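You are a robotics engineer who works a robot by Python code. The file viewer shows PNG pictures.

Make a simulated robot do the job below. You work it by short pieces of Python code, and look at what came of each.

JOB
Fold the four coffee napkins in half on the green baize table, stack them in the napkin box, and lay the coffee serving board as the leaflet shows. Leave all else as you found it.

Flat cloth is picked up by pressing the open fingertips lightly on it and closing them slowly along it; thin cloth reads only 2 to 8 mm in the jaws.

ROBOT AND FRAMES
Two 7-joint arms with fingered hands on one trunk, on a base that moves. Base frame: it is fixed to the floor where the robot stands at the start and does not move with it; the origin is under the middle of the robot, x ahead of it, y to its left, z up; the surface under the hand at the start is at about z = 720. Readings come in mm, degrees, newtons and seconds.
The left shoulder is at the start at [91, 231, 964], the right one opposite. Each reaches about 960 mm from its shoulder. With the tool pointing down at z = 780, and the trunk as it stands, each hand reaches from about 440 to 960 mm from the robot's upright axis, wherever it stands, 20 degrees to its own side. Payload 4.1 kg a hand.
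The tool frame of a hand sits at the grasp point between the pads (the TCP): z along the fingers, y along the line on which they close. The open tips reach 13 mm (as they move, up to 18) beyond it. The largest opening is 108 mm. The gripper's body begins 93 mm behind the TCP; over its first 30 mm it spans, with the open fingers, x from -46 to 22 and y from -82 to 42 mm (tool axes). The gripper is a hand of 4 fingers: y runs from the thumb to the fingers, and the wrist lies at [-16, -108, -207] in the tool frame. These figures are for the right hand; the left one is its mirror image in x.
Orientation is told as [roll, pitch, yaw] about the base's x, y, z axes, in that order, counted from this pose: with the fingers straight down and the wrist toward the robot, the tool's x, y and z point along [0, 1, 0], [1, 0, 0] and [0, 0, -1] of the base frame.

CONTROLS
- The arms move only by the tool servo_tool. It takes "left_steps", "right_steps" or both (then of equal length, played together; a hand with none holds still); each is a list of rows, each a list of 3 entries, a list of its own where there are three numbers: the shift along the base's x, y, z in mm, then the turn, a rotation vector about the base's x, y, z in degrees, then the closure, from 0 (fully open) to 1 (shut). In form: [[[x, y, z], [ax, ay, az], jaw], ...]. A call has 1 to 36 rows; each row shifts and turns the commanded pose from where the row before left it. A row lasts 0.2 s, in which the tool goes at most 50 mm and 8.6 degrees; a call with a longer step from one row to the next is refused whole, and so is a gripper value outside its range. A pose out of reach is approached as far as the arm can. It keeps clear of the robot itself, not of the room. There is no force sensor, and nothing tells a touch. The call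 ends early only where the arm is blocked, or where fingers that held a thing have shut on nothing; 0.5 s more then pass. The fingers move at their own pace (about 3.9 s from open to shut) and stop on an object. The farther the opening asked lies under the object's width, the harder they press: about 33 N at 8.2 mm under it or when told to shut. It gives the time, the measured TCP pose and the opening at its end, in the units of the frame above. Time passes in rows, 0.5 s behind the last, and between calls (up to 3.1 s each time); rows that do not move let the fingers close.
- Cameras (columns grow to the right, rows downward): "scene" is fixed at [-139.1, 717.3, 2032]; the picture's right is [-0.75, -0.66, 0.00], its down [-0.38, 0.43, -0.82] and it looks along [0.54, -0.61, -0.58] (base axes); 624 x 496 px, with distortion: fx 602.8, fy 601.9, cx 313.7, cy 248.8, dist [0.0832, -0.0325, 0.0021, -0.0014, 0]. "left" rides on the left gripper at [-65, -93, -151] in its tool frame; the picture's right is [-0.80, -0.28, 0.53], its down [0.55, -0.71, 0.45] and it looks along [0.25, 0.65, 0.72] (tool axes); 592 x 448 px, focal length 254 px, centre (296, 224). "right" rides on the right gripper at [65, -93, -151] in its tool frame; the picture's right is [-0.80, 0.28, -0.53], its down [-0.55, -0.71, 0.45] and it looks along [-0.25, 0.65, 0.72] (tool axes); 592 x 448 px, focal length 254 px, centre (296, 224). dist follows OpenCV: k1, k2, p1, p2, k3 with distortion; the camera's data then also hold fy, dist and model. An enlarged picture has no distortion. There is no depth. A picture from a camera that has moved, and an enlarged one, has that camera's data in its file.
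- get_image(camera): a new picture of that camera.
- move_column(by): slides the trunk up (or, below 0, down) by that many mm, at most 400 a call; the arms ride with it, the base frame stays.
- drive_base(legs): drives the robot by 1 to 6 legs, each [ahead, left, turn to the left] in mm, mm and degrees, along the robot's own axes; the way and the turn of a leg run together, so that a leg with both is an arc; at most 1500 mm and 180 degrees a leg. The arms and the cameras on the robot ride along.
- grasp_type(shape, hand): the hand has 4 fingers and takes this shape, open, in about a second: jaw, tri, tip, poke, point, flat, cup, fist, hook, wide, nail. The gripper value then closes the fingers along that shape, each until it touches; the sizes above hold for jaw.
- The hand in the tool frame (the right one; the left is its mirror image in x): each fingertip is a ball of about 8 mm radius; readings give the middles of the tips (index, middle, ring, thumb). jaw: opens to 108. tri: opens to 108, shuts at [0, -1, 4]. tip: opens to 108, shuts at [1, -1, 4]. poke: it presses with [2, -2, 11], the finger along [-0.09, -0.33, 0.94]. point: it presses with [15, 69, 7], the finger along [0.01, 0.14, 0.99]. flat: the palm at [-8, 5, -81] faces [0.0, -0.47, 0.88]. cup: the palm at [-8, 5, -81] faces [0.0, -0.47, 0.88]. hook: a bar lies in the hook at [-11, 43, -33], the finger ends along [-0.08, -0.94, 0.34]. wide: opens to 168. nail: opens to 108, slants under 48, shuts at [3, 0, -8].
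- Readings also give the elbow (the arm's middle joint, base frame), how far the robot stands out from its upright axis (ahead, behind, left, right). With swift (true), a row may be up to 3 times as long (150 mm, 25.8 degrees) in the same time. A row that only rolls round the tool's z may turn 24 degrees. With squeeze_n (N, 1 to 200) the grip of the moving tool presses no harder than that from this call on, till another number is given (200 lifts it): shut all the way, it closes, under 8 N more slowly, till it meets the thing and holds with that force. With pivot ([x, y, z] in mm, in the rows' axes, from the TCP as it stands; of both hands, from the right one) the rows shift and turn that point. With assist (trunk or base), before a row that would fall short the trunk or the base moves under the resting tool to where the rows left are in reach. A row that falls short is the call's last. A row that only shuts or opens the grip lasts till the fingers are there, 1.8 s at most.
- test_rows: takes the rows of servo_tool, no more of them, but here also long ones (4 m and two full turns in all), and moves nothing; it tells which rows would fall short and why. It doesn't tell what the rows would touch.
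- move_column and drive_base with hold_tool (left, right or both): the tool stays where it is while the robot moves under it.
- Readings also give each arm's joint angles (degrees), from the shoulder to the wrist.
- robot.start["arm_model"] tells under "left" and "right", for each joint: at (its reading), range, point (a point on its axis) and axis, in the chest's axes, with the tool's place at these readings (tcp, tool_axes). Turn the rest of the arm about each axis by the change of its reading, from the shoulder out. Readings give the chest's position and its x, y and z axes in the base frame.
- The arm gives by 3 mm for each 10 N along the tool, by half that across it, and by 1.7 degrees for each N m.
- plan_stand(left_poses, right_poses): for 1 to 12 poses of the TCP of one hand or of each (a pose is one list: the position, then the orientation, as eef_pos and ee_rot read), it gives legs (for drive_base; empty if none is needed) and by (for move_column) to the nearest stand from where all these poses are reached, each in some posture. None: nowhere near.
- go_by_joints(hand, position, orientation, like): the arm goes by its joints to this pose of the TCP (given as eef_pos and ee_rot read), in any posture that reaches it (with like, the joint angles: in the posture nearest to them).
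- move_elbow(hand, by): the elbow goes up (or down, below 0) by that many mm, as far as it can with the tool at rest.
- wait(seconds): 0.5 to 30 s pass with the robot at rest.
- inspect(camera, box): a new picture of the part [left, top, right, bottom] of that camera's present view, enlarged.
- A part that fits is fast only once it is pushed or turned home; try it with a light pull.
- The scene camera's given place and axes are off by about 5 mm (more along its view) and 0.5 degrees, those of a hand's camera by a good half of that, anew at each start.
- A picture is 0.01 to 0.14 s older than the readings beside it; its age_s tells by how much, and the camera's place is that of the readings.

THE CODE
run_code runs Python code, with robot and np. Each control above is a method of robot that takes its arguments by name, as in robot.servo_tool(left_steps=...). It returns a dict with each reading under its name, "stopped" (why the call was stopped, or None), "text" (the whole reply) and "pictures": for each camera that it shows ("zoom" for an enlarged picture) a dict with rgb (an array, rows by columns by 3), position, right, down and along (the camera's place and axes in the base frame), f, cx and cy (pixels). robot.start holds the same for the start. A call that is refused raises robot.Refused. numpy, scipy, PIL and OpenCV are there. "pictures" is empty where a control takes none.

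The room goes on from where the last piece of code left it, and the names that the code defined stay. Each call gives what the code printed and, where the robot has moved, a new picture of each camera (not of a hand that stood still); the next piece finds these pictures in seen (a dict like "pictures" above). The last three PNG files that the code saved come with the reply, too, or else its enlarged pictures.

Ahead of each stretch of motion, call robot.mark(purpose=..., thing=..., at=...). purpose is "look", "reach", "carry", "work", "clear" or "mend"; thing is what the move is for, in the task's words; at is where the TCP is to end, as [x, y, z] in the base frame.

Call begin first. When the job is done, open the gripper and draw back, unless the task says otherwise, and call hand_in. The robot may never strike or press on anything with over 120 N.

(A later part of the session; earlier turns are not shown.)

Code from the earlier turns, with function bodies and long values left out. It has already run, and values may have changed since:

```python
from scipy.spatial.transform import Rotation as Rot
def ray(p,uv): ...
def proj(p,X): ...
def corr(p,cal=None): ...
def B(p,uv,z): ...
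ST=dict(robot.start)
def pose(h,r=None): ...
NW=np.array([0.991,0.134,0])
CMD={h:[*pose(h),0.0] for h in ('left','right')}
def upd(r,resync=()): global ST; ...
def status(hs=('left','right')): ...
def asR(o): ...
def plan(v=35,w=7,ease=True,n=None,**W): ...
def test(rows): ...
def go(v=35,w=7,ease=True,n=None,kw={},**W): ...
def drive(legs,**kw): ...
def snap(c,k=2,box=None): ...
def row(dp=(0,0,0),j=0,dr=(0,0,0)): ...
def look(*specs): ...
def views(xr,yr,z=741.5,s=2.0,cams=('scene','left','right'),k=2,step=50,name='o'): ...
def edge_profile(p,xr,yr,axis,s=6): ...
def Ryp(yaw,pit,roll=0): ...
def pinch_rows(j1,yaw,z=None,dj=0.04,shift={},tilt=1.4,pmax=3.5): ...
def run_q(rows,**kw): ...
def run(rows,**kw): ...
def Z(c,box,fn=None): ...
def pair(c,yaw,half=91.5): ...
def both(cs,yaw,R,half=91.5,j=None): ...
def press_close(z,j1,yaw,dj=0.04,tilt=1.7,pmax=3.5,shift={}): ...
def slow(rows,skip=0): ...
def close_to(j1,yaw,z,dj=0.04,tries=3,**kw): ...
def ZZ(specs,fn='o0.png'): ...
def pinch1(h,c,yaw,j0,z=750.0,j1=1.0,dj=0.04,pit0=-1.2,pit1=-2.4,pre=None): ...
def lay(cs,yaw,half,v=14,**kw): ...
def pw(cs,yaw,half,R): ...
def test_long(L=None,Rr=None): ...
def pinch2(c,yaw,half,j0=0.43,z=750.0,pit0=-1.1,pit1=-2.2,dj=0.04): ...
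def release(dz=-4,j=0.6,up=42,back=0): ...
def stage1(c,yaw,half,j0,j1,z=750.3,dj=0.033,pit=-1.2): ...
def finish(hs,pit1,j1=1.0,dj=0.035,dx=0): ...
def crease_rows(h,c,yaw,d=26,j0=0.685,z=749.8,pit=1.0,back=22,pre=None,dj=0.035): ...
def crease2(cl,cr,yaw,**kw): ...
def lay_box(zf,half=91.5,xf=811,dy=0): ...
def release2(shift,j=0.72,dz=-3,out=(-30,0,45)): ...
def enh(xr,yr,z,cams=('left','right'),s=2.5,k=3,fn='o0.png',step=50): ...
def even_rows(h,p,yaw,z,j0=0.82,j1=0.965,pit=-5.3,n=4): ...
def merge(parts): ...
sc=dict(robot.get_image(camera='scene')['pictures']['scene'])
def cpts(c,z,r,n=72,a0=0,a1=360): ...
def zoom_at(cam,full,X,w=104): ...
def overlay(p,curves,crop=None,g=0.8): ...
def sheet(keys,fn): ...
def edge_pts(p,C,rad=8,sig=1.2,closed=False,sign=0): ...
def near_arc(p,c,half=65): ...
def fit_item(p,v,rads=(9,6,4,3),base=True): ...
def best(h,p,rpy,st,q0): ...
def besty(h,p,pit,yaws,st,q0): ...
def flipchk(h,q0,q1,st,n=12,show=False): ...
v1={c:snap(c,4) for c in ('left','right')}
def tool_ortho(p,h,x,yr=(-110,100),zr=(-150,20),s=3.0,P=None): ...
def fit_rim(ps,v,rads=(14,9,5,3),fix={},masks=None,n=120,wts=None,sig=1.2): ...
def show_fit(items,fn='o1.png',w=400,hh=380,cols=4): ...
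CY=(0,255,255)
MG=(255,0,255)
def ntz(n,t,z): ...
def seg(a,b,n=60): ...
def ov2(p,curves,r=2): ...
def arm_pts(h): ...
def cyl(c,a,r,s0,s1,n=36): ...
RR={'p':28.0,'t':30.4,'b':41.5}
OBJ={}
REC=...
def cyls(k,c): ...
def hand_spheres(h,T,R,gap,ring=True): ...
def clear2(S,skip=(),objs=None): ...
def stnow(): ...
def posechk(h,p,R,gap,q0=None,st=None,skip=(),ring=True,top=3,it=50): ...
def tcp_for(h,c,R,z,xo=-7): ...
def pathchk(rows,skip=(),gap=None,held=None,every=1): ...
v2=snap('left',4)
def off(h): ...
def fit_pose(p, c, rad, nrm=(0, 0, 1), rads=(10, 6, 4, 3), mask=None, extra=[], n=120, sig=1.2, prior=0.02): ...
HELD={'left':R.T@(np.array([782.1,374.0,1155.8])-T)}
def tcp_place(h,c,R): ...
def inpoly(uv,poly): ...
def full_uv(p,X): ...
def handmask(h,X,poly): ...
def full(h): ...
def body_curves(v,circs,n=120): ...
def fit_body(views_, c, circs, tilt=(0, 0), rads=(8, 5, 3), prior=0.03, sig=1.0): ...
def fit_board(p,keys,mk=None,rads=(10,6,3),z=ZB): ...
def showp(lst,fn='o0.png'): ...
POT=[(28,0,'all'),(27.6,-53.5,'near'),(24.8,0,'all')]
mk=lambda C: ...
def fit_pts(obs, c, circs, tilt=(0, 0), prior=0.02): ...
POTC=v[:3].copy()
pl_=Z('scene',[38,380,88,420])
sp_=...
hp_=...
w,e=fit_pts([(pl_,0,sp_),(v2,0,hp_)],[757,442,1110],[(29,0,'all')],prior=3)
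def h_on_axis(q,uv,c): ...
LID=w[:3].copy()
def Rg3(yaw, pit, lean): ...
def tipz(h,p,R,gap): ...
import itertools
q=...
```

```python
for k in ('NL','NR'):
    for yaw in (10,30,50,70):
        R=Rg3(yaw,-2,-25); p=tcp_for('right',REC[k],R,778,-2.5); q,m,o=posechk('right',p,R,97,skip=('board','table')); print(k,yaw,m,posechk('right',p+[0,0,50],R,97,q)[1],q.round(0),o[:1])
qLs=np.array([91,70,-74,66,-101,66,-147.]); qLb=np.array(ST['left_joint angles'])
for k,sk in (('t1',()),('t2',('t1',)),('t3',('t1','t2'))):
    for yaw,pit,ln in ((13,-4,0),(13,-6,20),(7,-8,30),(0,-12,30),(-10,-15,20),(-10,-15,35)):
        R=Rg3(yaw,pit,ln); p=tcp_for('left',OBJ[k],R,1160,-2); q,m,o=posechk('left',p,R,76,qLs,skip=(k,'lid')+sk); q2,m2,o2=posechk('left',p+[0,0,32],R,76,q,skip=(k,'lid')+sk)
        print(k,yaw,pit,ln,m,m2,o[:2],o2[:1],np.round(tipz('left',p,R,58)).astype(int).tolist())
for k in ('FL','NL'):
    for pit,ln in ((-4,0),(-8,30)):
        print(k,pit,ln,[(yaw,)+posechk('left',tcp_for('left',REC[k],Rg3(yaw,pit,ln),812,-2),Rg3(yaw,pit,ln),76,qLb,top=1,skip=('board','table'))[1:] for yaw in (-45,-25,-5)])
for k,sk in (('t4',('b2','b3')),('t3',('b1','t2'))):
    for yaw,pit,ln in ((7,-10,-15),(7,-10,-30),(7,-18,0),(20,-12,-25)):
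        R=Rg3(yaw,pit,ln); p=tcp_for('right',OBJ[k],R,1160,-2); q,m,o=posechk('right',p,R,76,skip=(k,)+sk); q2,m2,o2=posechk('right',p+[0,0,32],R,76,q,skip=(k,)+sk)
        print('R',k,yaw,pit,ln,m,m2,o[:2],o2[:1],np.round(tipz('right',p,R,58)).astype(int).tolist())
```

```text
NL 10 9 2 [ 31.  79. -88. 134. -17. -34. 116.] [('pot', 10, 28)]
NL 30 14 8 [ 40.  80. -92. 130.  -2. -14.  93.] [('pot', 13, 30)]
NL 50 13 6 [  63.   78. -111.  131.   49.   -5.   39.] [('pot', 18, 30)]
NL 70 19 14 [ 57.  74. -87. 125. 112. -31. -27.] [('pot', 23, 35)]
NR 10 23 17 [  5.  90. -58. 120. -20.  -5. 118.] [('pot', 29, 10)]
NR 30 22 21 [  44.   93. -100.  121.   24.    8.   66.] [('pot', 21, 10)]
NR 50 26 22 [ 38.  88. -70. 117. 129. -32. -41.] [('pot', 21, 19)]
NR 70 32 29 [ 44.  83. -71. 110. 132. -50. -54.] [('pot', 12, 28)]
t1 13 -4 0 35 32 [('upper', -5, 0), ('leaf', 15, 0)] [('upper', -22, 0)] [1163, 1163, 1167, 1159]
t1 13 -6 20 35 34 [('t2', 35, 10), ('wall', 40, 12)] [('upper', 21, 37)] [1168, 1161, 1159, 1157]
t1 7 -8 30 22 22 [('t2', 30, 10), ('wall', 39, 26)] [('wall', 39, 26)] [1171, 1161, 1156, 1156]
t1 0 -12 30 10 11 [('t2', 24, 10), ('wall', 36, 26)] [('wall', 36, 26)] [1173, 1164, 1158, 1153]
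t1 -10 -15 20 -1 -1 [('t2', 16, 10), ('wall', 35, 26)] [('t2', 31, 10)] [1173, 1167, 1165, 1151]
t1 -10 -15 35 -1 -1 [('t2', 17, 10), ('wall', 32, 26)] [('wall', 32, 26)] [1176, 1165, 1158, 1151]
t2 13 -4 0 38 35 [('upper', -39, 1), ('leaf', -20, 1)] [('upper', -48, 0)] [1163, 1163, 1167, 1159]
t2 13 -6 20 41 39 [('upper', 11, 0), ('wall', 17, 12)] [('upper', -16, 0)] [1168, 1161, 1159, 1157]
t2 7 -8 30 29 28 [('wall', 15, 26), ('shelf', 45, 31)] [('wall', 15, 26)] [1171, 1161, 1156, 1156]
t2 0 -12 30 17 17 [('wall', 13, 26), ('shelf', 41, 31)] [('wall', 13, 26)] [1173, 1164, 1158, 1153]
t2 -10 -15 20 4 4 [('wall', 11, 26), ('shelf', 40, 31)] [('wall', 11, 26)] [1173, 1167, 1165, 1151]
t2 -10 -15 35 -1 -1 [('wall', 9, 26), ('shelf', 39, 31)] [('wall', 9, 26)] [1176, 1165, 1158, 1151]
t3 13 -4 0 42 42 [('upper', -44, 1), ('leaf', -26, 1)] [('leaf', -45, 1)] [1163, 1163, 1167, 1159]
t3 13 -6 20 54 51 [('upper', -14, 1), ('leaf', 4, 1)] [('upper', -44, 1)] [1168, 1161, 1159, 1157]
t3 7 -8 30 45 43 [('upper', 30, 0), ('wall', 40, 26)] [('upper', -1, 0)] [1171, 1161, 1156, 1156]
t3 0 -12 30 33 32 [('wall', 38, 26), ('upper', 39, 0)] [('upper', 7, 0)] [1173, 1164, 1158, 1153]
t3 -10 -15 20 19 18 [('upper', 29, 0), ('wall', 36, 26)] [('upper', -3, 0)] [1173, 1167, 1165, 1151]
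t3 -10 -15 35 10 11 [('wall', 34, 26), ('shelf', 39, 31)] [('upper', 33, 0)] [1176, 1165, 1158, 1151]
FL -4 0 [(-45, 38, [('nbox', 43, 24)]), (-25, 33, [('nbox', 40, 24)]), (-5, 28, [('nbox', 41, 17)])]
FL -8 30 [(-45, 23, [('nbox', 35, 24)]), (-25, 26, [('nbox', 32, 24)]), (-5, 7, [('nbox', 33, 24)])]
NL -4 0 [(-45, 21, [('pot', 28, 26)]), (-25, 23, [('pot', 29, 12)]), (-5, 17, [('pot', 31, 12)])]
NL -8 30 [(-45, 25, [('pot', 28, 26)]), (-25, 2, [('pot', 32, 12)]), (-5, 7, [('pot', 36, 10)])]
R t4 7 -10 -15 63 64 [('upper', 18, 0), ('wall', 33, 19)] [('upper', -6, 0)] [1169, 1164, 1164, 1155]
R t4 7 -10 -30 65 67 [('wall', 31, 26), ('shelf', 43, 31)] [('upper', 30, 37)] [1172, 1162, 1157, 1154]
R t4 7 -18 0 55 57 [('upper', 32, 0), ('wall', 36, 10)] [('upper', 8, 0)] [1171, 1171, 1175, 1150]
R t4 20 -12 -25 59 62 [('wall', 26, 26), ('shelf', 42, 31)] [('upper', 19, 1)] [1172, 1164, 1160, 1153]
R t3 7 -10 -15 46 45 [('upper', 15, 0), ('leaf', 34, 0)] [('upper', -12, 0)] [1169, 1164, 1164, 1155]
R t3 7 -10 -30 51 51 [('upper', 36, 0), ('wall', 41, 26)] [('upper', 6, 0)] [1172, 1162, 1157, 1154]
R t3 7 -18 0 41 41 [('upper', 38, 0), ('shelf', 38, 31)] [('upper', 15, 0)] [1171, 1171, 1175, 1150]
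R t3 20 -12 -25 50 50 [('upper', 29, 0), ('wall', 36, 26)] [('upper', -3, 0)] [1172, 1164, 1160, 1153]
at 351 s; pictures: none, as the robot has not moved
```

```python
robot.mark(purpose='clear',thing='white pot',at=[500,-275,840])
p0=CMD['left'][0].copy()
rows={'left':[row((0,0,2),1.0),row(j=0.33)]}
ok=run_q(rows); print(ok); status(['left'])
Rl=Ryp(22,-4); pl_g=tcp_for('left',OBJ['lid'],Rl,1120.8,-0.5)
Rb=Rg3(7.5,-2,-15); pb=tcp_for('right',OBJ['b4'],Rb,1130.5,-7); print(pl_g,pb,tipz('right',pb,Rb,83))
CMD['left'][2]=0.33
WL=[(p0+[0,0,40],None,0.33,16),((530,-120,930),Ryp(-15,-4),0.4),((610,260,1130),Ryp(10,-4),0.55),((700,415,1168),Ryp(20,-4),0.62),(pl_g+[0,0,32],Rl,0.62,22)]
pr=CMD['right'][0].copy()
WR=[(pr,None),(pr+[30,0,5],Rg3(7.5,-10,-2)),((780,-337,1166),Rg3(7.5,-5,-10)),(pb+[-12,0,30],Rb),(pb+[0,0,28],Rb,0.10)]
rows=plan(v=40,left=WL,right=WR); OBJ['pot'][2]=805.5; pathchk(rows)
if test(rows):
    robot.mark(purpose='reach',thing='pot lid',at=pl_g.round().tolist())
    ok=run_q(rows); print(ok); status()
```

```text
True
left [ 500.2 -277.5  792.4] [0.1, -3.7, -25.0] d [-0.2  0.1  0.4] [0.2 0.2 0. ] gap 70.7 tips [[-9.3, 42.4, 4.9], [10.1, 42.9, 3.8], [26.6, 44.6, 0.8], [4.9, -44.1, 3.4]] q [84, 0, -87, 80, -141, 68, -95]
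t 352.4 base [4.4, -10.9, -0.5] chest [6.0, -15.3, 1176.6] stopped None
[ 757.92859499  442.63188313 1124.7902562 ] [ 851.65620495 -335.34863718 1136.1719793 ] [np.float64(1136.4), np.float64(1131.5), np.float64(1130.7), np.float64(1130.7)]
left 28 rows, margin 23 [('pot', (6, 0, 31)), ('lid', (25, 27, 31)), ('board', (28, 0, 31)), ('wall', (40, 27, 14)), ('shelf', (43, 27, 31))]
right 28 rows, margin 22 [('b4', (15, 22, 24)), ('wall', (36, 26, 19)), ('b3', (41, 19, 10)), ('shelf', (49, 27, 31)), ('upper', (111, 21, 37))]
28 rows: every row is in reach
True
left [ 757.9  442.3 1157.7] [0.2, -3.8, 22.0] d [-0.  -0.3  0.9] [0.1 0.3 0. ] gap 41.5 tips [[-8.7, 28.4, 4.3], [10.3, 28.0, 4.0], [27.3, 28.6, 0.4], [1.9, -29.3, 3.8]] q [90, 75, -72, 67, -104, 70, -144]
right [ 850.7 -334.8 1164.8] [15.0, -2.1, 7.5] d [-1.   0.5  0.6] [ 0.  -0.1  0. ] gap 97.2 tips [[9.2, 57.5, 4.7], [-9.7, 55.7, 3.4], [-28.2, 57.3, 0.3], [-7.0, -56.6, 2.2]] q [96, 58, -80, 59, 106, -57, 18]
t 359.1 base [4.4, -10.9, -0.5] chest [7.2, -11.9, 1177.6] stopped None
at 359 s; pictures: scene, right, left
```

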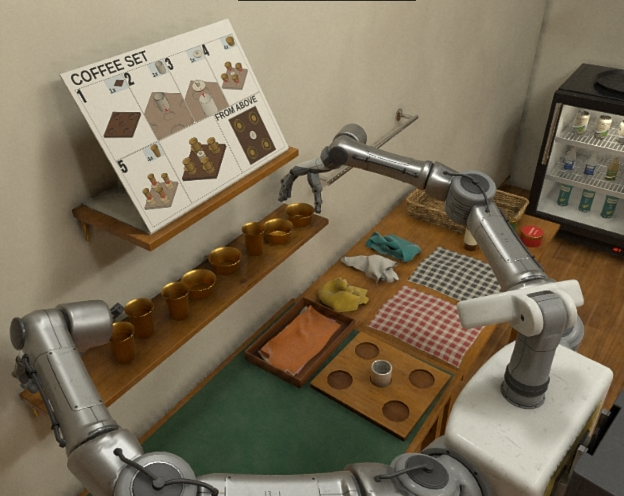

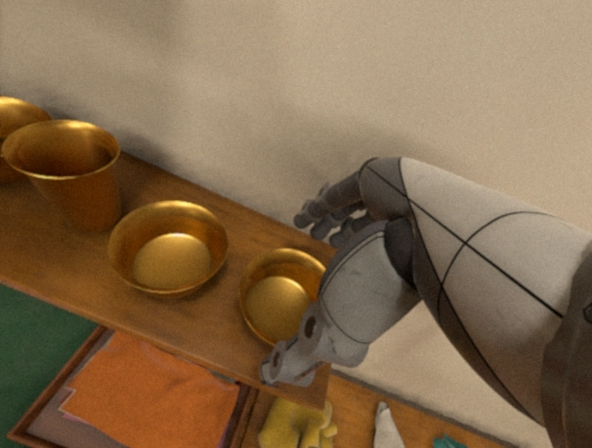

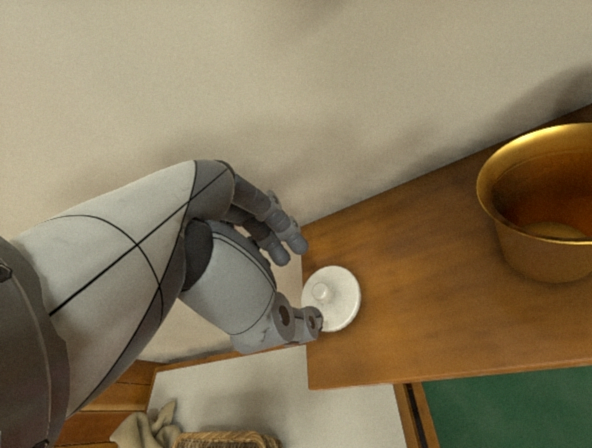

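```python
full('left'); full('right')
zl=Z('left',[280,255,380,331]); v3=snap('right',4)
POLYW=[(0,236),(198,156),(238,168),(238,222),(256,243),(272,280),(275,310),(298,318),(330,345),(336,380),(300,392),(226,368),(60,448),(0,448)]
mkL=lambda C:handmask('left',C,[(0,236),(198,156),(238,168),(238,222),(256,243),(275,272),(281,292),(300,303),(322,306),(326,335),(305,348),(238,360),(60,448),(0,448)])
mkR=lambda C:handmask('right',C,POLYW)
v,e,ov=fit_body([(zl,1,[0],mkL),(pl_,0.3,[0],None)],[758,443.2,1108.4],[(28.7,0,'all')],rads=(12,8,5),prior=3); print('lid',v.round(1),e); LID=v[:3].copy()
q=corr(zl); shw=[(zl,ov[0][1]+[(cpts(v,1111,7.5,30),MG),(cpts(v,1124.5,7.5,30),MG)])]
for k in ('b4','b3','t4'):
    c=OBJ[k]; w,e,ov=fit_body([(v3,1,[0],mkR)],c,[(RR[k[0]],0,'all')],rads=(12,8,5,3),prior=3); w2,e2=fit_rim([v3,v1['left']],np.r_[w[:3],RR[k[0]]],rads=(4,3)); print(k,c,w.round(1),e,w2.round(1),e2)
showp(shw)
show_fit([(v3,[(cpts(OBJ[k],OBJ[k][2],RR[k[0]],60),CY)]) for k in ('b4','b3','t4')],cols=3,w=600,hh=500)
```

```text
lid [ 757.7  442.6 1107.8   -0.7   -0.5] 0.113
b4 [ 852.6 -341.  1138.8] [ 851.6 -342.  1141.2   -0.    -0. ] 0.095 [ 851.8 -342.  1140.8   41.5] [0.13, 0.59]
b3 [ 839.1 -239.3 1138.8] [ 839.2 -240.4 1139.8   -0.2    0. ] 0.053 [ 840.1 -239.6 1138.1   41.9] [0.07, 0.29]
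t4 [ 839.8 -152.7 1176.2] [ 840.9 -153.8 1177.     0.1    0.1] 0.054 [ 841.7 -152.2 1175.6   30.6] [0.08, 0.19]
at 359 s; pictures: o0.png, o1.png
```

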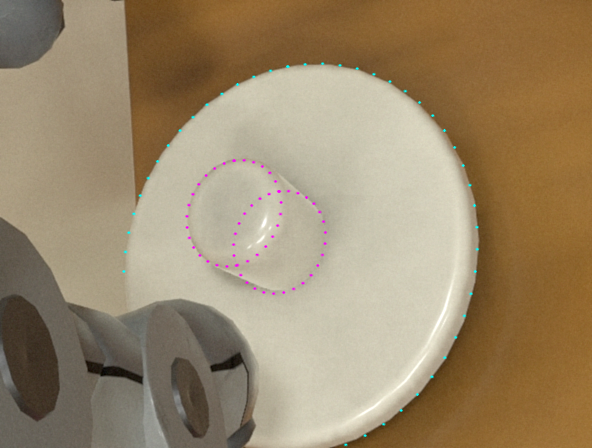

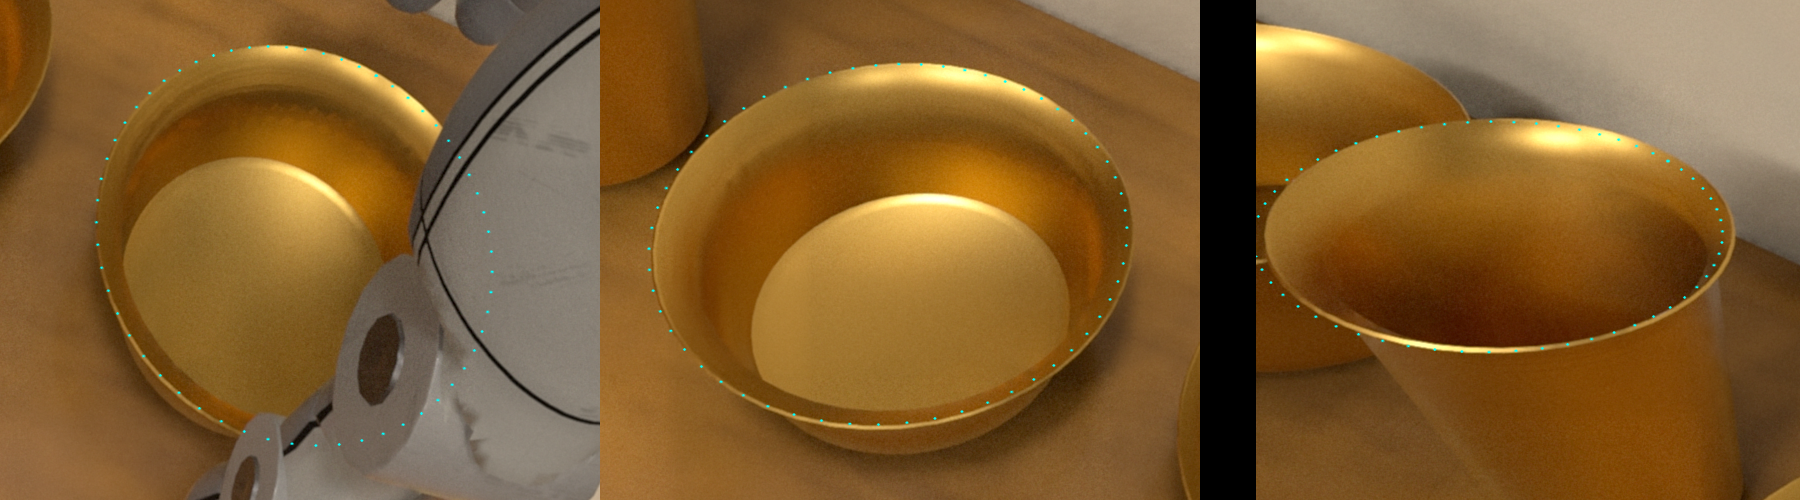

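```python
RR['b']=41.8
OBJ['lid']=np.array([757.8,442.8,1110.5]); OBJ['b4']=np.array([852.3,-341.7,1139.2]); OBJ['b3']=np.array([839.9,-240.0,1139.]); OBJ['t4']=np.array([841.3,-153,1176.3])
pl_g=tcp_for('left',OBJ['lid'],Rl,1120.6,-0.5)-off('left'); pb=tcp_for('right',OBJ['b4'],Rb,1128.5,-7)-off('right'); print(tipz('right',pb+off('right'),Rb,83),tipz('left',pl_g+off('left'),Rl,12))
rows=plan(v=11,left=[(pl_g,Rl,0.62)],right=[(pb,Rb,0.10)])
for h in rows: rows[h]+=[row(j=1.0)]
robot.mark(purpose='reach',thing='pot lid and first brass bowl',at=pl_g.round().tolist())
ok=run_q(rows,squeeze_n=11); print(ok); status()
ZZ([('left',[250,220,370,311]),('right',[210,200,370,360]),('scene',[260,170,340,240])])
```

```text
[np.float64(1134.4), np.float64(1129.5), np.float64(1128.7), np.float64(1128.7)] [np.float64(1121.6), np.float64(1121.6), np.float64(1125.6), np.float64(1121.1)]
True
left [ 757.6  442.1 1125. ] [0.2, -3.8, 21.9] d [-0.2 -0.5  1.3] [ 0.1  0.3 -0.1] gap 10.9 tips [[-8.4, 5.2, 3.9], [9.8, 9.1, 2.5], [27.7, 2.4, 0.1], [0.3, -17.2, 1.6]] q [87, 76, -72, 70, -104, 68, -141]
right [ 851.8 -336.1 1133.2] [15.0, -2.1, 7.6] d [-0.5  0.5 -0.3] [ 0.  -0.1  0.1] gap 69.4 tips [[9.8, 44.8, 4.2], [-10.1, 42.7, 4.3], [-27.1, 38.8, 0.2], [-4.7, -41.4, 3.5]] q [95, 58, -82, 61, 107, -53, 18]
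t 362.6 base [4.4, -10.9, -0.5] chest [7.3, -11.9, 1177.5] stopped None
at 363 s; pictures: scene, right, left, o0.png
```

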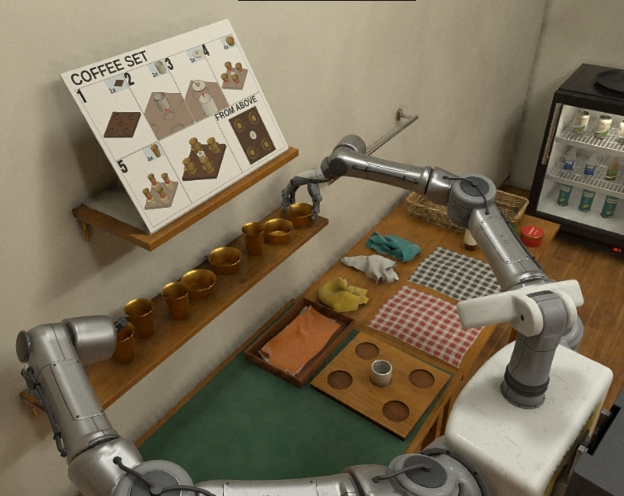

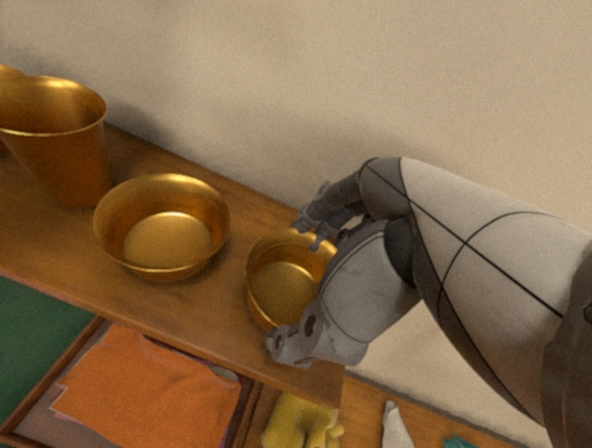

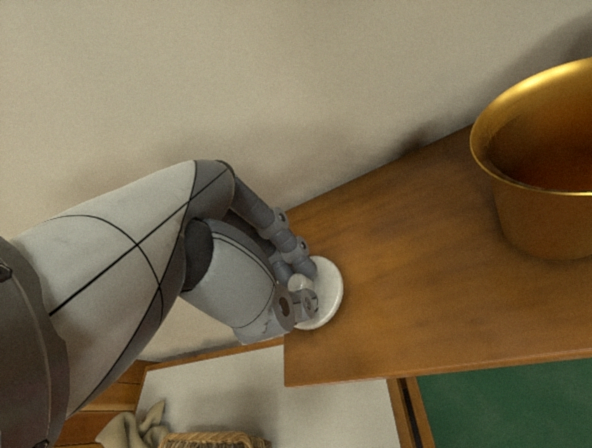

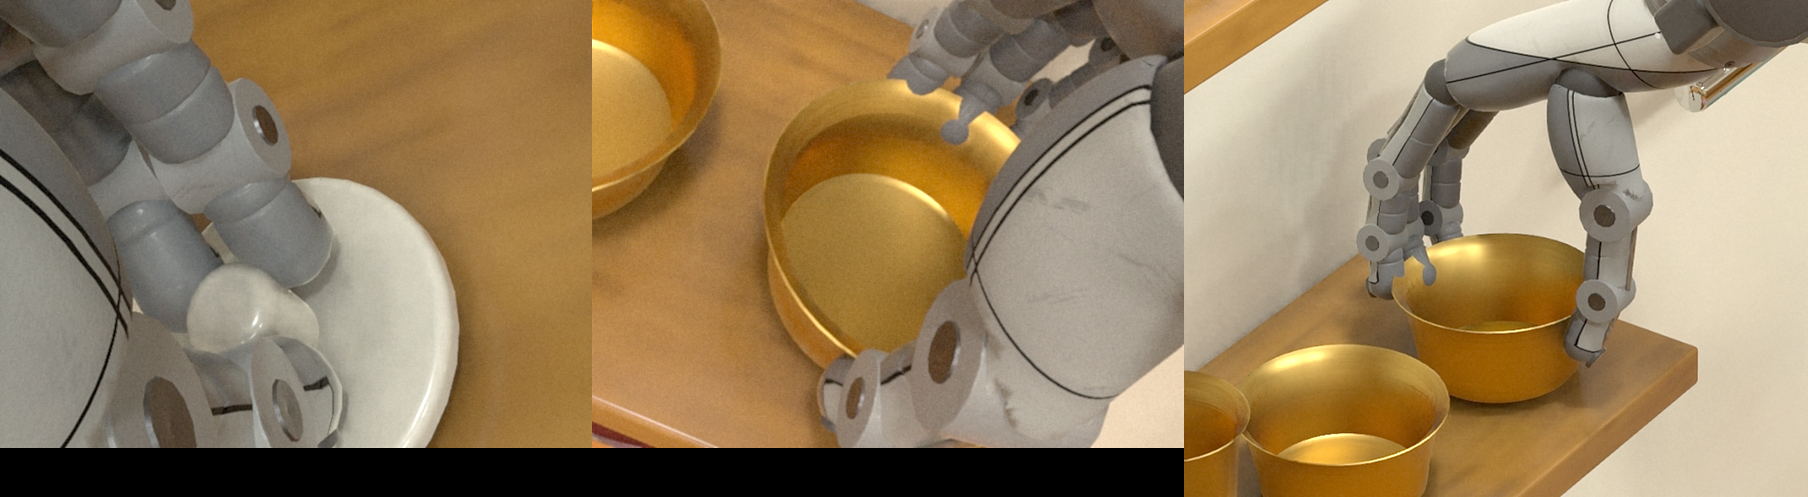

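```python
full('left'); zl=Z('left',[265,240,365,316])
mkLid=lambda C:handmask('left',C,[(0,236),(198,156),(238,168),(285,205),(312,250),(318,275),(300,285),(318,290),(322,312),(300,335),(238,350),(60,448),(0,448)])
v,e,ov=fit_body([(zl,1,[0],mkLid)],LID+[-2,0,0],[(28.7,0,'all')],rads=(14,8,5),prior=1); print('lid',v.round(1),e); showp(ov,'o1.png')
T,R=pose('left'); HELD['left']=R.T@(np.array([v[0],v[1],1108.0])-T); print(HELD['left'])
p0=CMD['left'][0].copy(); OBJ.pop('lid')
Rc_=Ryp(-25,-4); ph=tcp_place('left',[498.3,-276.3,807.5+24],Rc_)
rows=plan(v=40,left=[(p0+[-2,0,16],None,None,10),(p0-NW*75+[0,0,24],None,None,25),((610,330,1125),Ryp(12,-4)),((548,10,985),Ryp(-12,-4)),(ph+[4,40,35],Ryp(-24,-4)),(ph,Rc_,None,22)])
pathchk(rows,gap=14)
if test(rows):
    robot.mark(purpose='carry',thing='pot lid',at=(ph-[0,0,24]).round().tolist())
    ok=run_q(rows); print(ok); status(['left'])
full('left'); zl=Z('left',[265,240,385,331]); ps=zoom_at('scene',sc,[*REC['c'],810]); showp([(zl,[]),(ps,[])])
```

```text
lid [ 743.8  432.9 1130.4   -0.    -0. ] 0.14
[ -3.46937948 -17.36602885  15.87199333]
left 28 rows, margin 22 [('shelf', (17, 0, 31)), ('pot', (32, 27, 31)), ('wall', (45, 0, 14)), ('board', (80, 27, 31)), ('t1', (89, 7, 14))]
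28 rows: every row is in reach
True
left [ 514.7 -280.4  849.2] [0.0, -3.8, -25.3] d [ 0.2 -0.4  0.7] [ 0.1  0.2 -0.3] gap 5.4 tips [[-9.3, 3.4, 3.9], [10.2, 8.3, 4.9], [27.9, 0.0, -0.6], [-0.1, -16.5, 3.0]] q [88, 3, -82, 82, -136, 70, -99]
t 369.4 base [4.4, -10.9, -0.5] chest [7.3, -14.9, 1176.5] stopped None
at 369 s; pictures: scene, left, o1.png, o0.png
```

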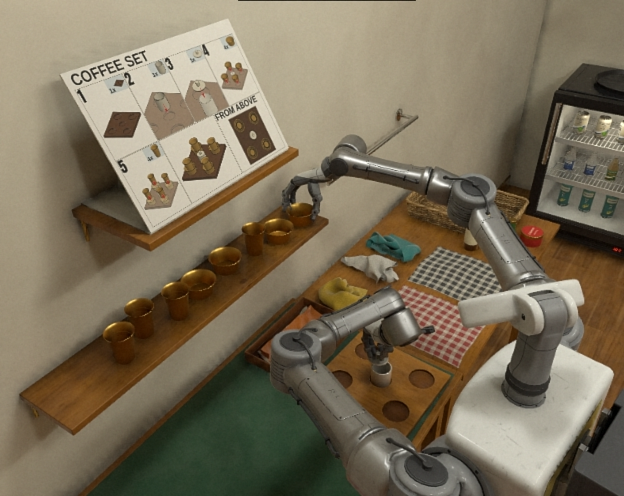

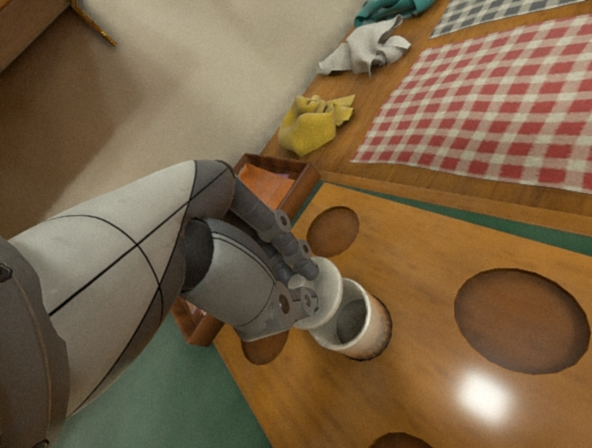

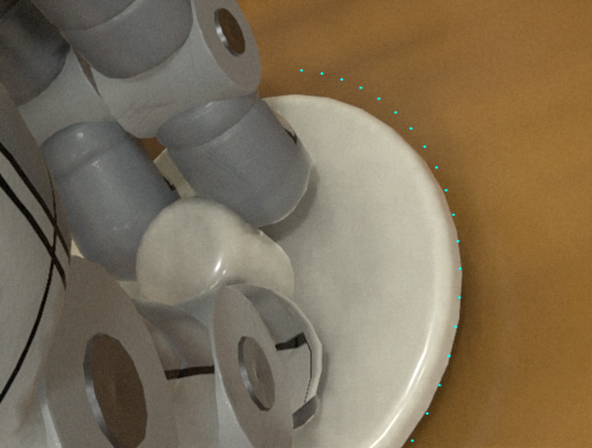

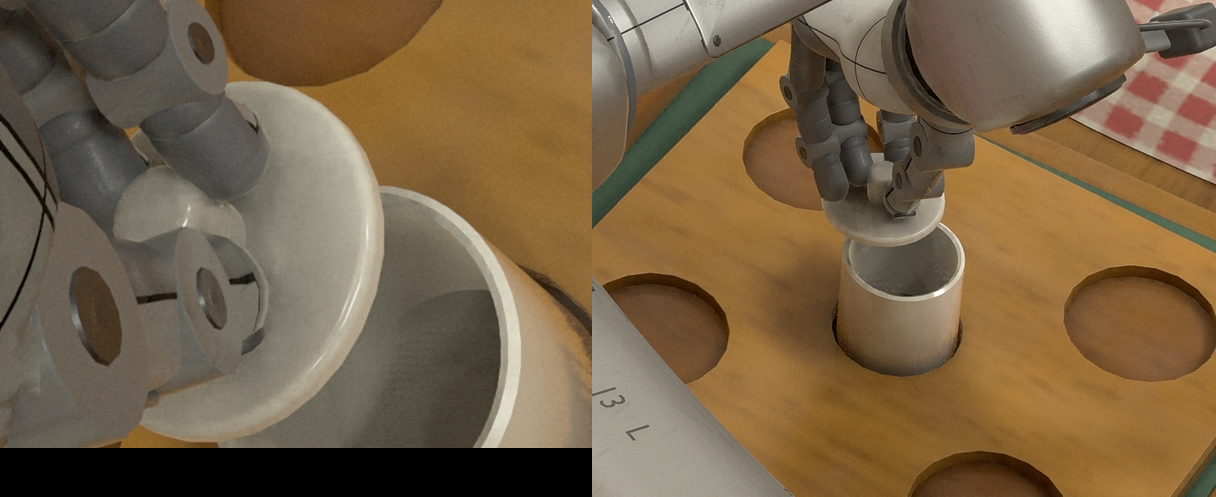

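```python
T,R=pose('left'); LC=[(28.7,0,'all')]
lp=[(228,85),(265,83),(305,93),(340,120),(366,160),(381,205),(383,255),(372,305),(350,352),(315,395),(270,425),(220,441),(175,437),(145,425)]
c0=T+R@np.array([0,-4,16.])
v,e=fit_pts([(zl,0,lp)],c0,LC); print('lid hand only',v.round(1),e)
v,e,ov=fit_body([(zl,1,[0],mkLid)],v[:3],LC,tilt=v[3:],rads=(4,3),prior=0.02); print('lid',v.round(1),e, 'in tool',(R.T@(v[:3]-T)).round(1))
w,e=fit_pts([(zl,0,[(385,186),(420,193),(460,215),(492,252),(512,300),(520,350),(517,395),(503,440)])],POTC,POT,prior=3); print('pot',w.round(1),e)
m3=snap('left',3); d,e,_=fit_board(m3,['NR','NL'],mk); print('recess',REC['c']+d,e)
ds,e,_=fit_board(ps,['NR'],None); print('scene off',ds,e)
sh=np.r_[ds-d,0]
ws,e2=fit_rim([ps],[*(POTC[:2]+sh[:2]),805.6,28],fix={2:805.6,3:28},rads=(3,2)); print('pot scene',(ws[:3]-sh).round(1),e2)
vs,e=fit_pts([(ps,0,[(232,205),(240,225),(262,241),(290,247),(320,241),(343,226),(352,208),(349,195)])],v[:3]+sh,LC,tilt=v[3:],prior=3); 
u=proj(corr(ps),vs[:3])[0]; print('lid scene at z',(np.ravel(B(ps,u,v[2]))-sh).round(1))
showp([(zl,ov[0][1]+[(cpts(w,w[2],28,60),MG)]),(ps,[(body_curves(v,LC)[0][::2]+sh,CY),(cpts(ws,ws[2],28,60),MG)])])
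```

```text
lid hand only [ 515.3 -275.8  826.8   -1.5    1.9] 0.22
lid [ 514.1 -275.8  829.4   -2.2    0.2] 0.035 in tool [ 3.9 -3.8 19.6]
pot [ 496.6 -275.9  808.6    0.     0. ] 0.24
recess [ 498.82670918 -275.96476272] 0.16
scene off [ 1.35602317 -1.35859154] 0.11
pot scene [ 497.9 -275.2  805.6] [0.07]
lid scene at z [ 512.8 -276.6  829.4]
at 369 s; pictures: o0.png
```

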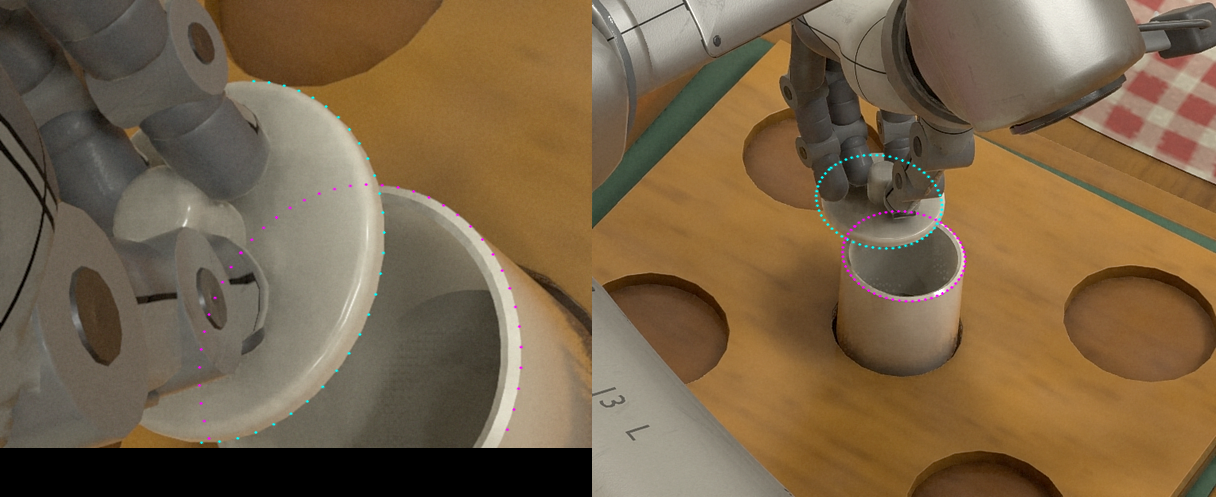

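```python
robot.mark(purpose='carry',thing='pot lid',at=[499,-280,826])
p=CMD['left'][0]+[-15.4,0.3,-13]
ok=run_q(plan(v=9,left=[(p+[2,0,6],None),(p,None)])); status(['left'])
full('left'); zl=Z('left',[265,240,385,331]); ps=zoom_at('scene',sc,[*REC['c'],800],w=70); T2=pose('left')[0]
v2_,e,ov=fit_body([(zl,1,[0],mkLid)],v[:3]+T2-T,LC,tilt=v[3:],rads=(4,3),prior=0.02); print('lid',v2_.round(1),e)
showp([(zl,ov[0][1]+[(cpts((497.9,-275.8),805.6,28,60),MG)]),(ps,[])])
```

```text
left [ 499.3 -279.9  836.3] [0.0, -3.8, -25.3] d [ 0.2 -0.2  0.8] [ 0.1  0.2 -0.3] gap 5.1 tips [[-8.2, 2.7, 3.7], [9.4, 8.2, 5.1], [27.9, 0.0, -0.6], [-0.1, -16.5, 3.0]] q [86, 2, -83, 83, -139, 72, -97]
t 370.7 base [4.4, -10.9, -0.5] chest [7.2, -15.0, 1178.0] stopped None
lid [ 498.4 -275.5  816.6   -2.9    0.1] 0.028
at 371 s; pictures: scene, left, o0.png
```

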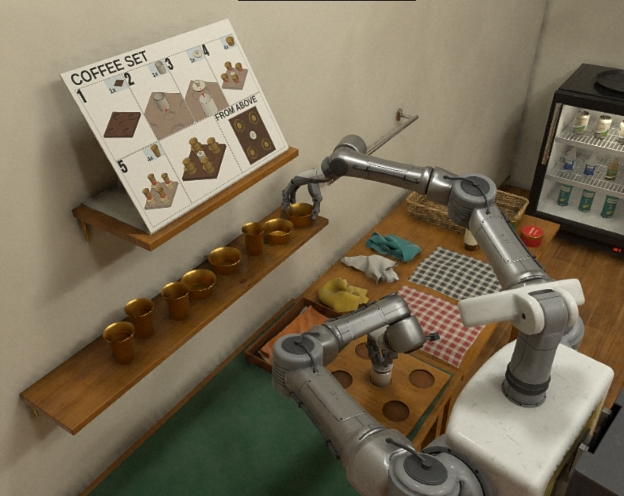

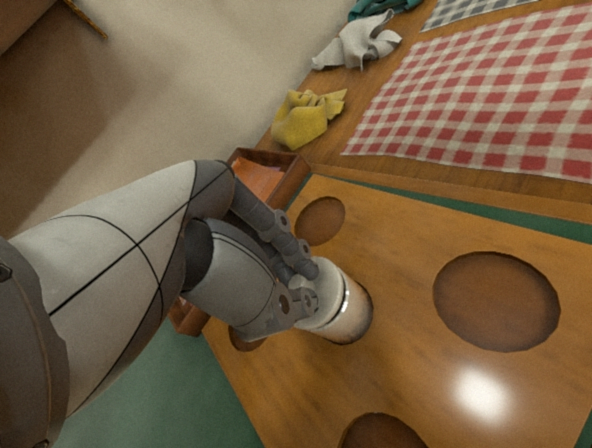

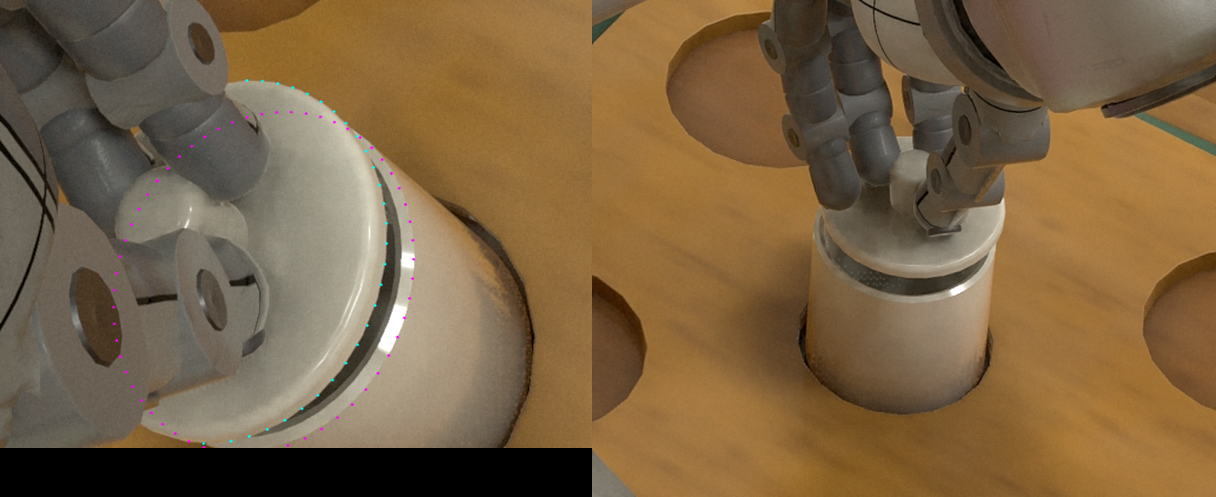

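```python
p=CMD['left'][0]+[2.1,0.5,-13]
ok=run_q(plan(v=4,left=[(p+[0,0,9],None),(p,None)])); status(['left'])
full('left'); zl=Z('left',[265,240,385,331]); ps=zoom_at('scene',sc,[*REC['c'],800],w=70)
showp([(zl,[]),(ps,[])])
```

```text
left [ 501.3 -279.3  823.6] [0.1, -3.8, -25.3] d [ 0.1 -0.1  1.1] [ 0.2  0.1 -0.3] gap 4.8 tips [[-8.2, 2.7, 3.7], [9.1, 6.6, 4.7], [27.9, 0.0, -0.6], [-0.1, -16.5, 3.0]] q [85, 2, -84, 82, -140, 71, -96]
t 372.2 base [4.4, -10.9, -0.5] chest [7.2, -15.0, 1178.0] stopped None
at 372 s; pictures: scene, left, o0.png
```

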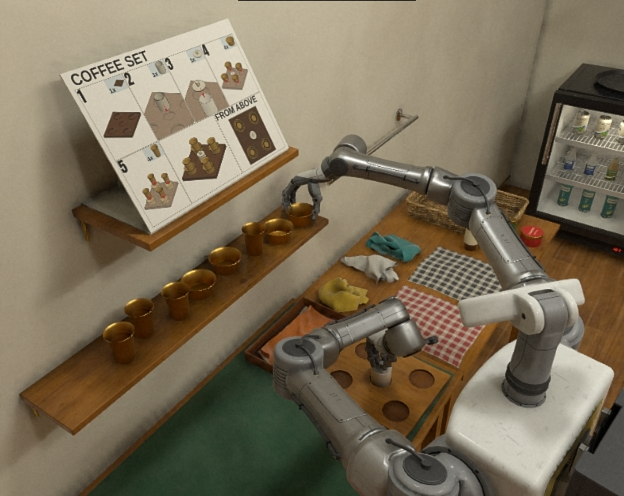

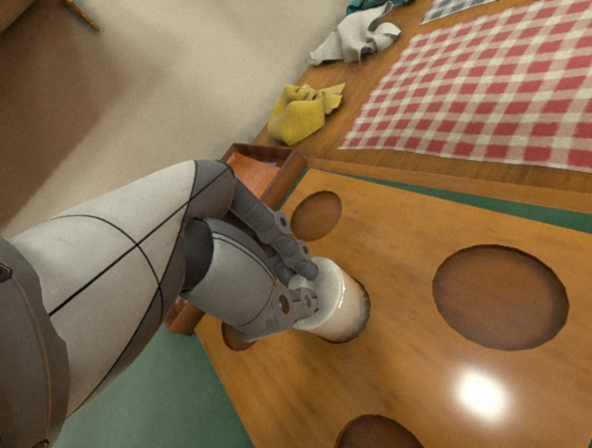

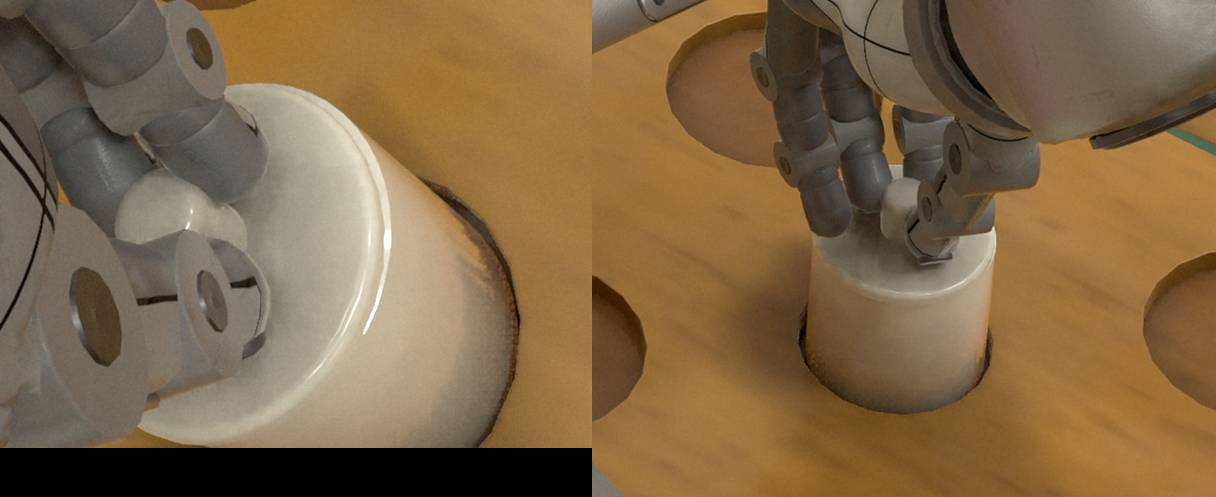

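```python
robot.mark(purpose='clear',thing='pot lid',at=[501,-279,862])
p0=CMD['left'][0].copy()
ok=run_q({'left':[row((0,0,0.5),0.68)]}); CMD['left'][2]=0.68; print(ok); status(['left'])
OBJ['pot']=np.array([497.9,-277.0,809.]); OBJ['lid']=np.array([497.9,-277,809.5])
full('right'); zr=Z('right',[215,205,375,360]); T,R=pose('right')
POLYB=[(0,236),(198,156),(238,168),(290,205),(305,232),(285,255),(256,250),(272,280),(275,305),(298,315),(326,328),(330,360),(300,372),(226,368),(60,448),(0,448)]
mkB=lambda C:handmask('right',C,POLYB); BW=[(41.8,0,'all')]
v,e,ov=fit_body([(zr,1,[0],mkB)],OBJ['b4'],BW,rads=(12,8,5,3),prior=0.3); print('bowl',v.round(1),e); showp(ov,'o1.png')
HELD['right']=R.T@(OBJ['b4']-T); print(HELD['right'])
Rt=Rg3(10,-7,27); pt=tcp_for('left',OBJ['t1'],Rt,1160,-4)
Rn=Rg3(5,-2,-15); ph=tcp_place('right',[*REC['NR'],757.2+37.5+18],Rn); pr=CMD['right'][0].copy(); OBJ.pop('b4')
WL=[(p0+[0,0,36],None,0.68,14),((530,-110,930),Ryp(-15,-4),0.6),((585,200,1100),Rg3(5,-6,14),0.45),((670,300,1192),Rg3(10,-7,25),0.3),((735,305,1200),Rt,0.28),(pt+[0,6,34],Rt,0.28,20)]
WR=[(pr+[-1,0,13],None,None,8),(pr-NW*90+[0,0,20],None,None,25),((665,-365,1115),None),((500,-370,930),Rn),(ph+[5,0,30],Rn),(ph,Rn,None,18)]
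rows=plan(v=40,left=WL,right=WR); pathchk({'left':rows['left']}); pathchk({'right':rows['right']},gap=70); test(rows)
```

```text
True
left [ 501.4 -279.3  823.5] [0.1, -3.8, -25.3] d [ 0.2 -0.1  0.5] [ 0.2  0.1 -0.3] gap 36.4 tips [[-9.3, 25.2, 3.6], [9.8, 24.6, 3.7], [27.8, 24.9, 0.0], [1.6, -28.1, 3.1]] q [85, 2, -84, 82, -140, 71, -96]
t 373.9 base [4.4, -10.9, -0.5] chest [7.2, -15.0, 1178.0] stopped None
bowl [ 852.1 -343.6 1140.7    2.6    0. ] 0.051
[-2.27756618  0.20082637 -7.03294825]
left 30 rows, margin 21 [('lid', (5, 0, 31)), ('pot', (8, 0, 31)), ('t1', (12, 25, 17)), ('upper', (32, 29, 37)), ('wall', (39, 29, 19))]
right 30 rows, margin 6 [('shelf', (22, 0, 24)), ('board', (36, 29, 24)), ('lid', (37, 28, 10)), ('pot', (38, 28, 10)), ('b3', (40, 5, 10))]
30 rows: every row is in reach
at 374 s; pictures: scene, left, o1.png
```

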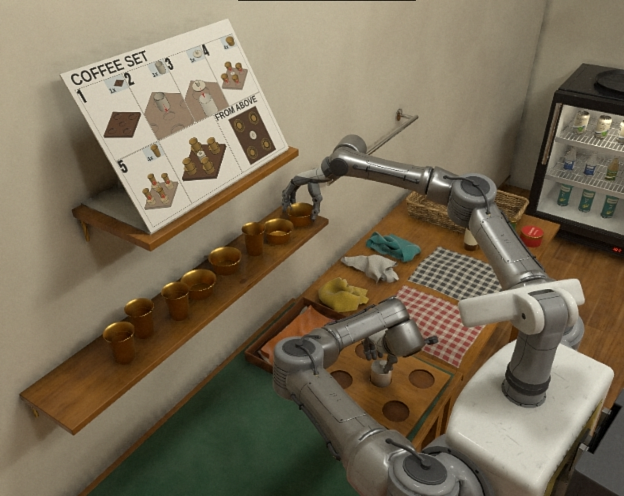

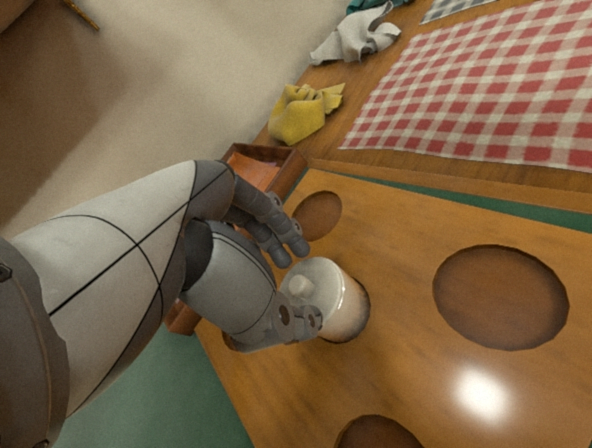

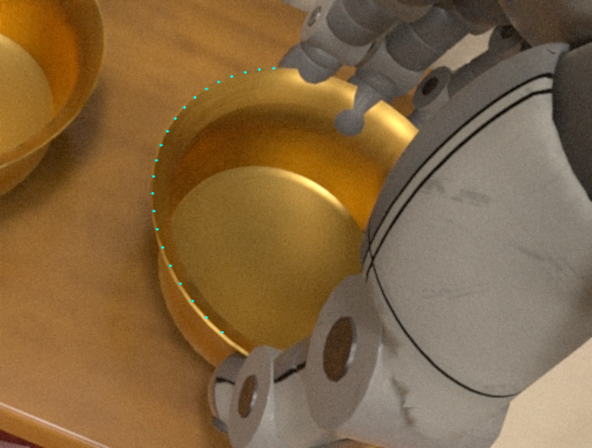

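```python
robot.mark(purpose='carry',thing='first brass bowl',at=(ph-[0,0,25]).round().tolist())
ok=run_q(rows); print(ok); status()
full('right'); zr=Z('right',[205,205,375,375]); ps=zoom_at('scene',sc,[*REC['NR'],790],w=80); showp([(zr,[]),(ps,[])])
```

```text
True
left [ 770.2  299.1 1200.2] [-26.9, -7.0, 10.1] d [-0.4 -0.3  0.9] [0.1 0.  0.1] gap 77.9 tips [[-9.6, 46.2, 3.7], [9.9, 45.9, 3.6], [27.9, 45.9, 0.3], [5.5, -46.1, 2.7]] q [84, 74, -64, 72, -83, 54, -144]
right [ 412.5 -350.9  807.3] [15.0, -2.1, 5.0] d [-0.6 -0.1  0.8] [ 0.  -0.1 -0. ] gap 70.0 tips [[8.6, 44.8, 5.1], [-10.3, 42.1, 4.1], [-27.1, 38.8, 0.2], [-4.7, -41.4, 3.5]] q [37, 97, -94, 131, -25, -25, 126]
t 381.2 base [4.4, -10.9, -0.5] chest [5.3, -12.7, 1178.1] stopped None
at 381 s; pictures: scene, right, left, o0.png
```

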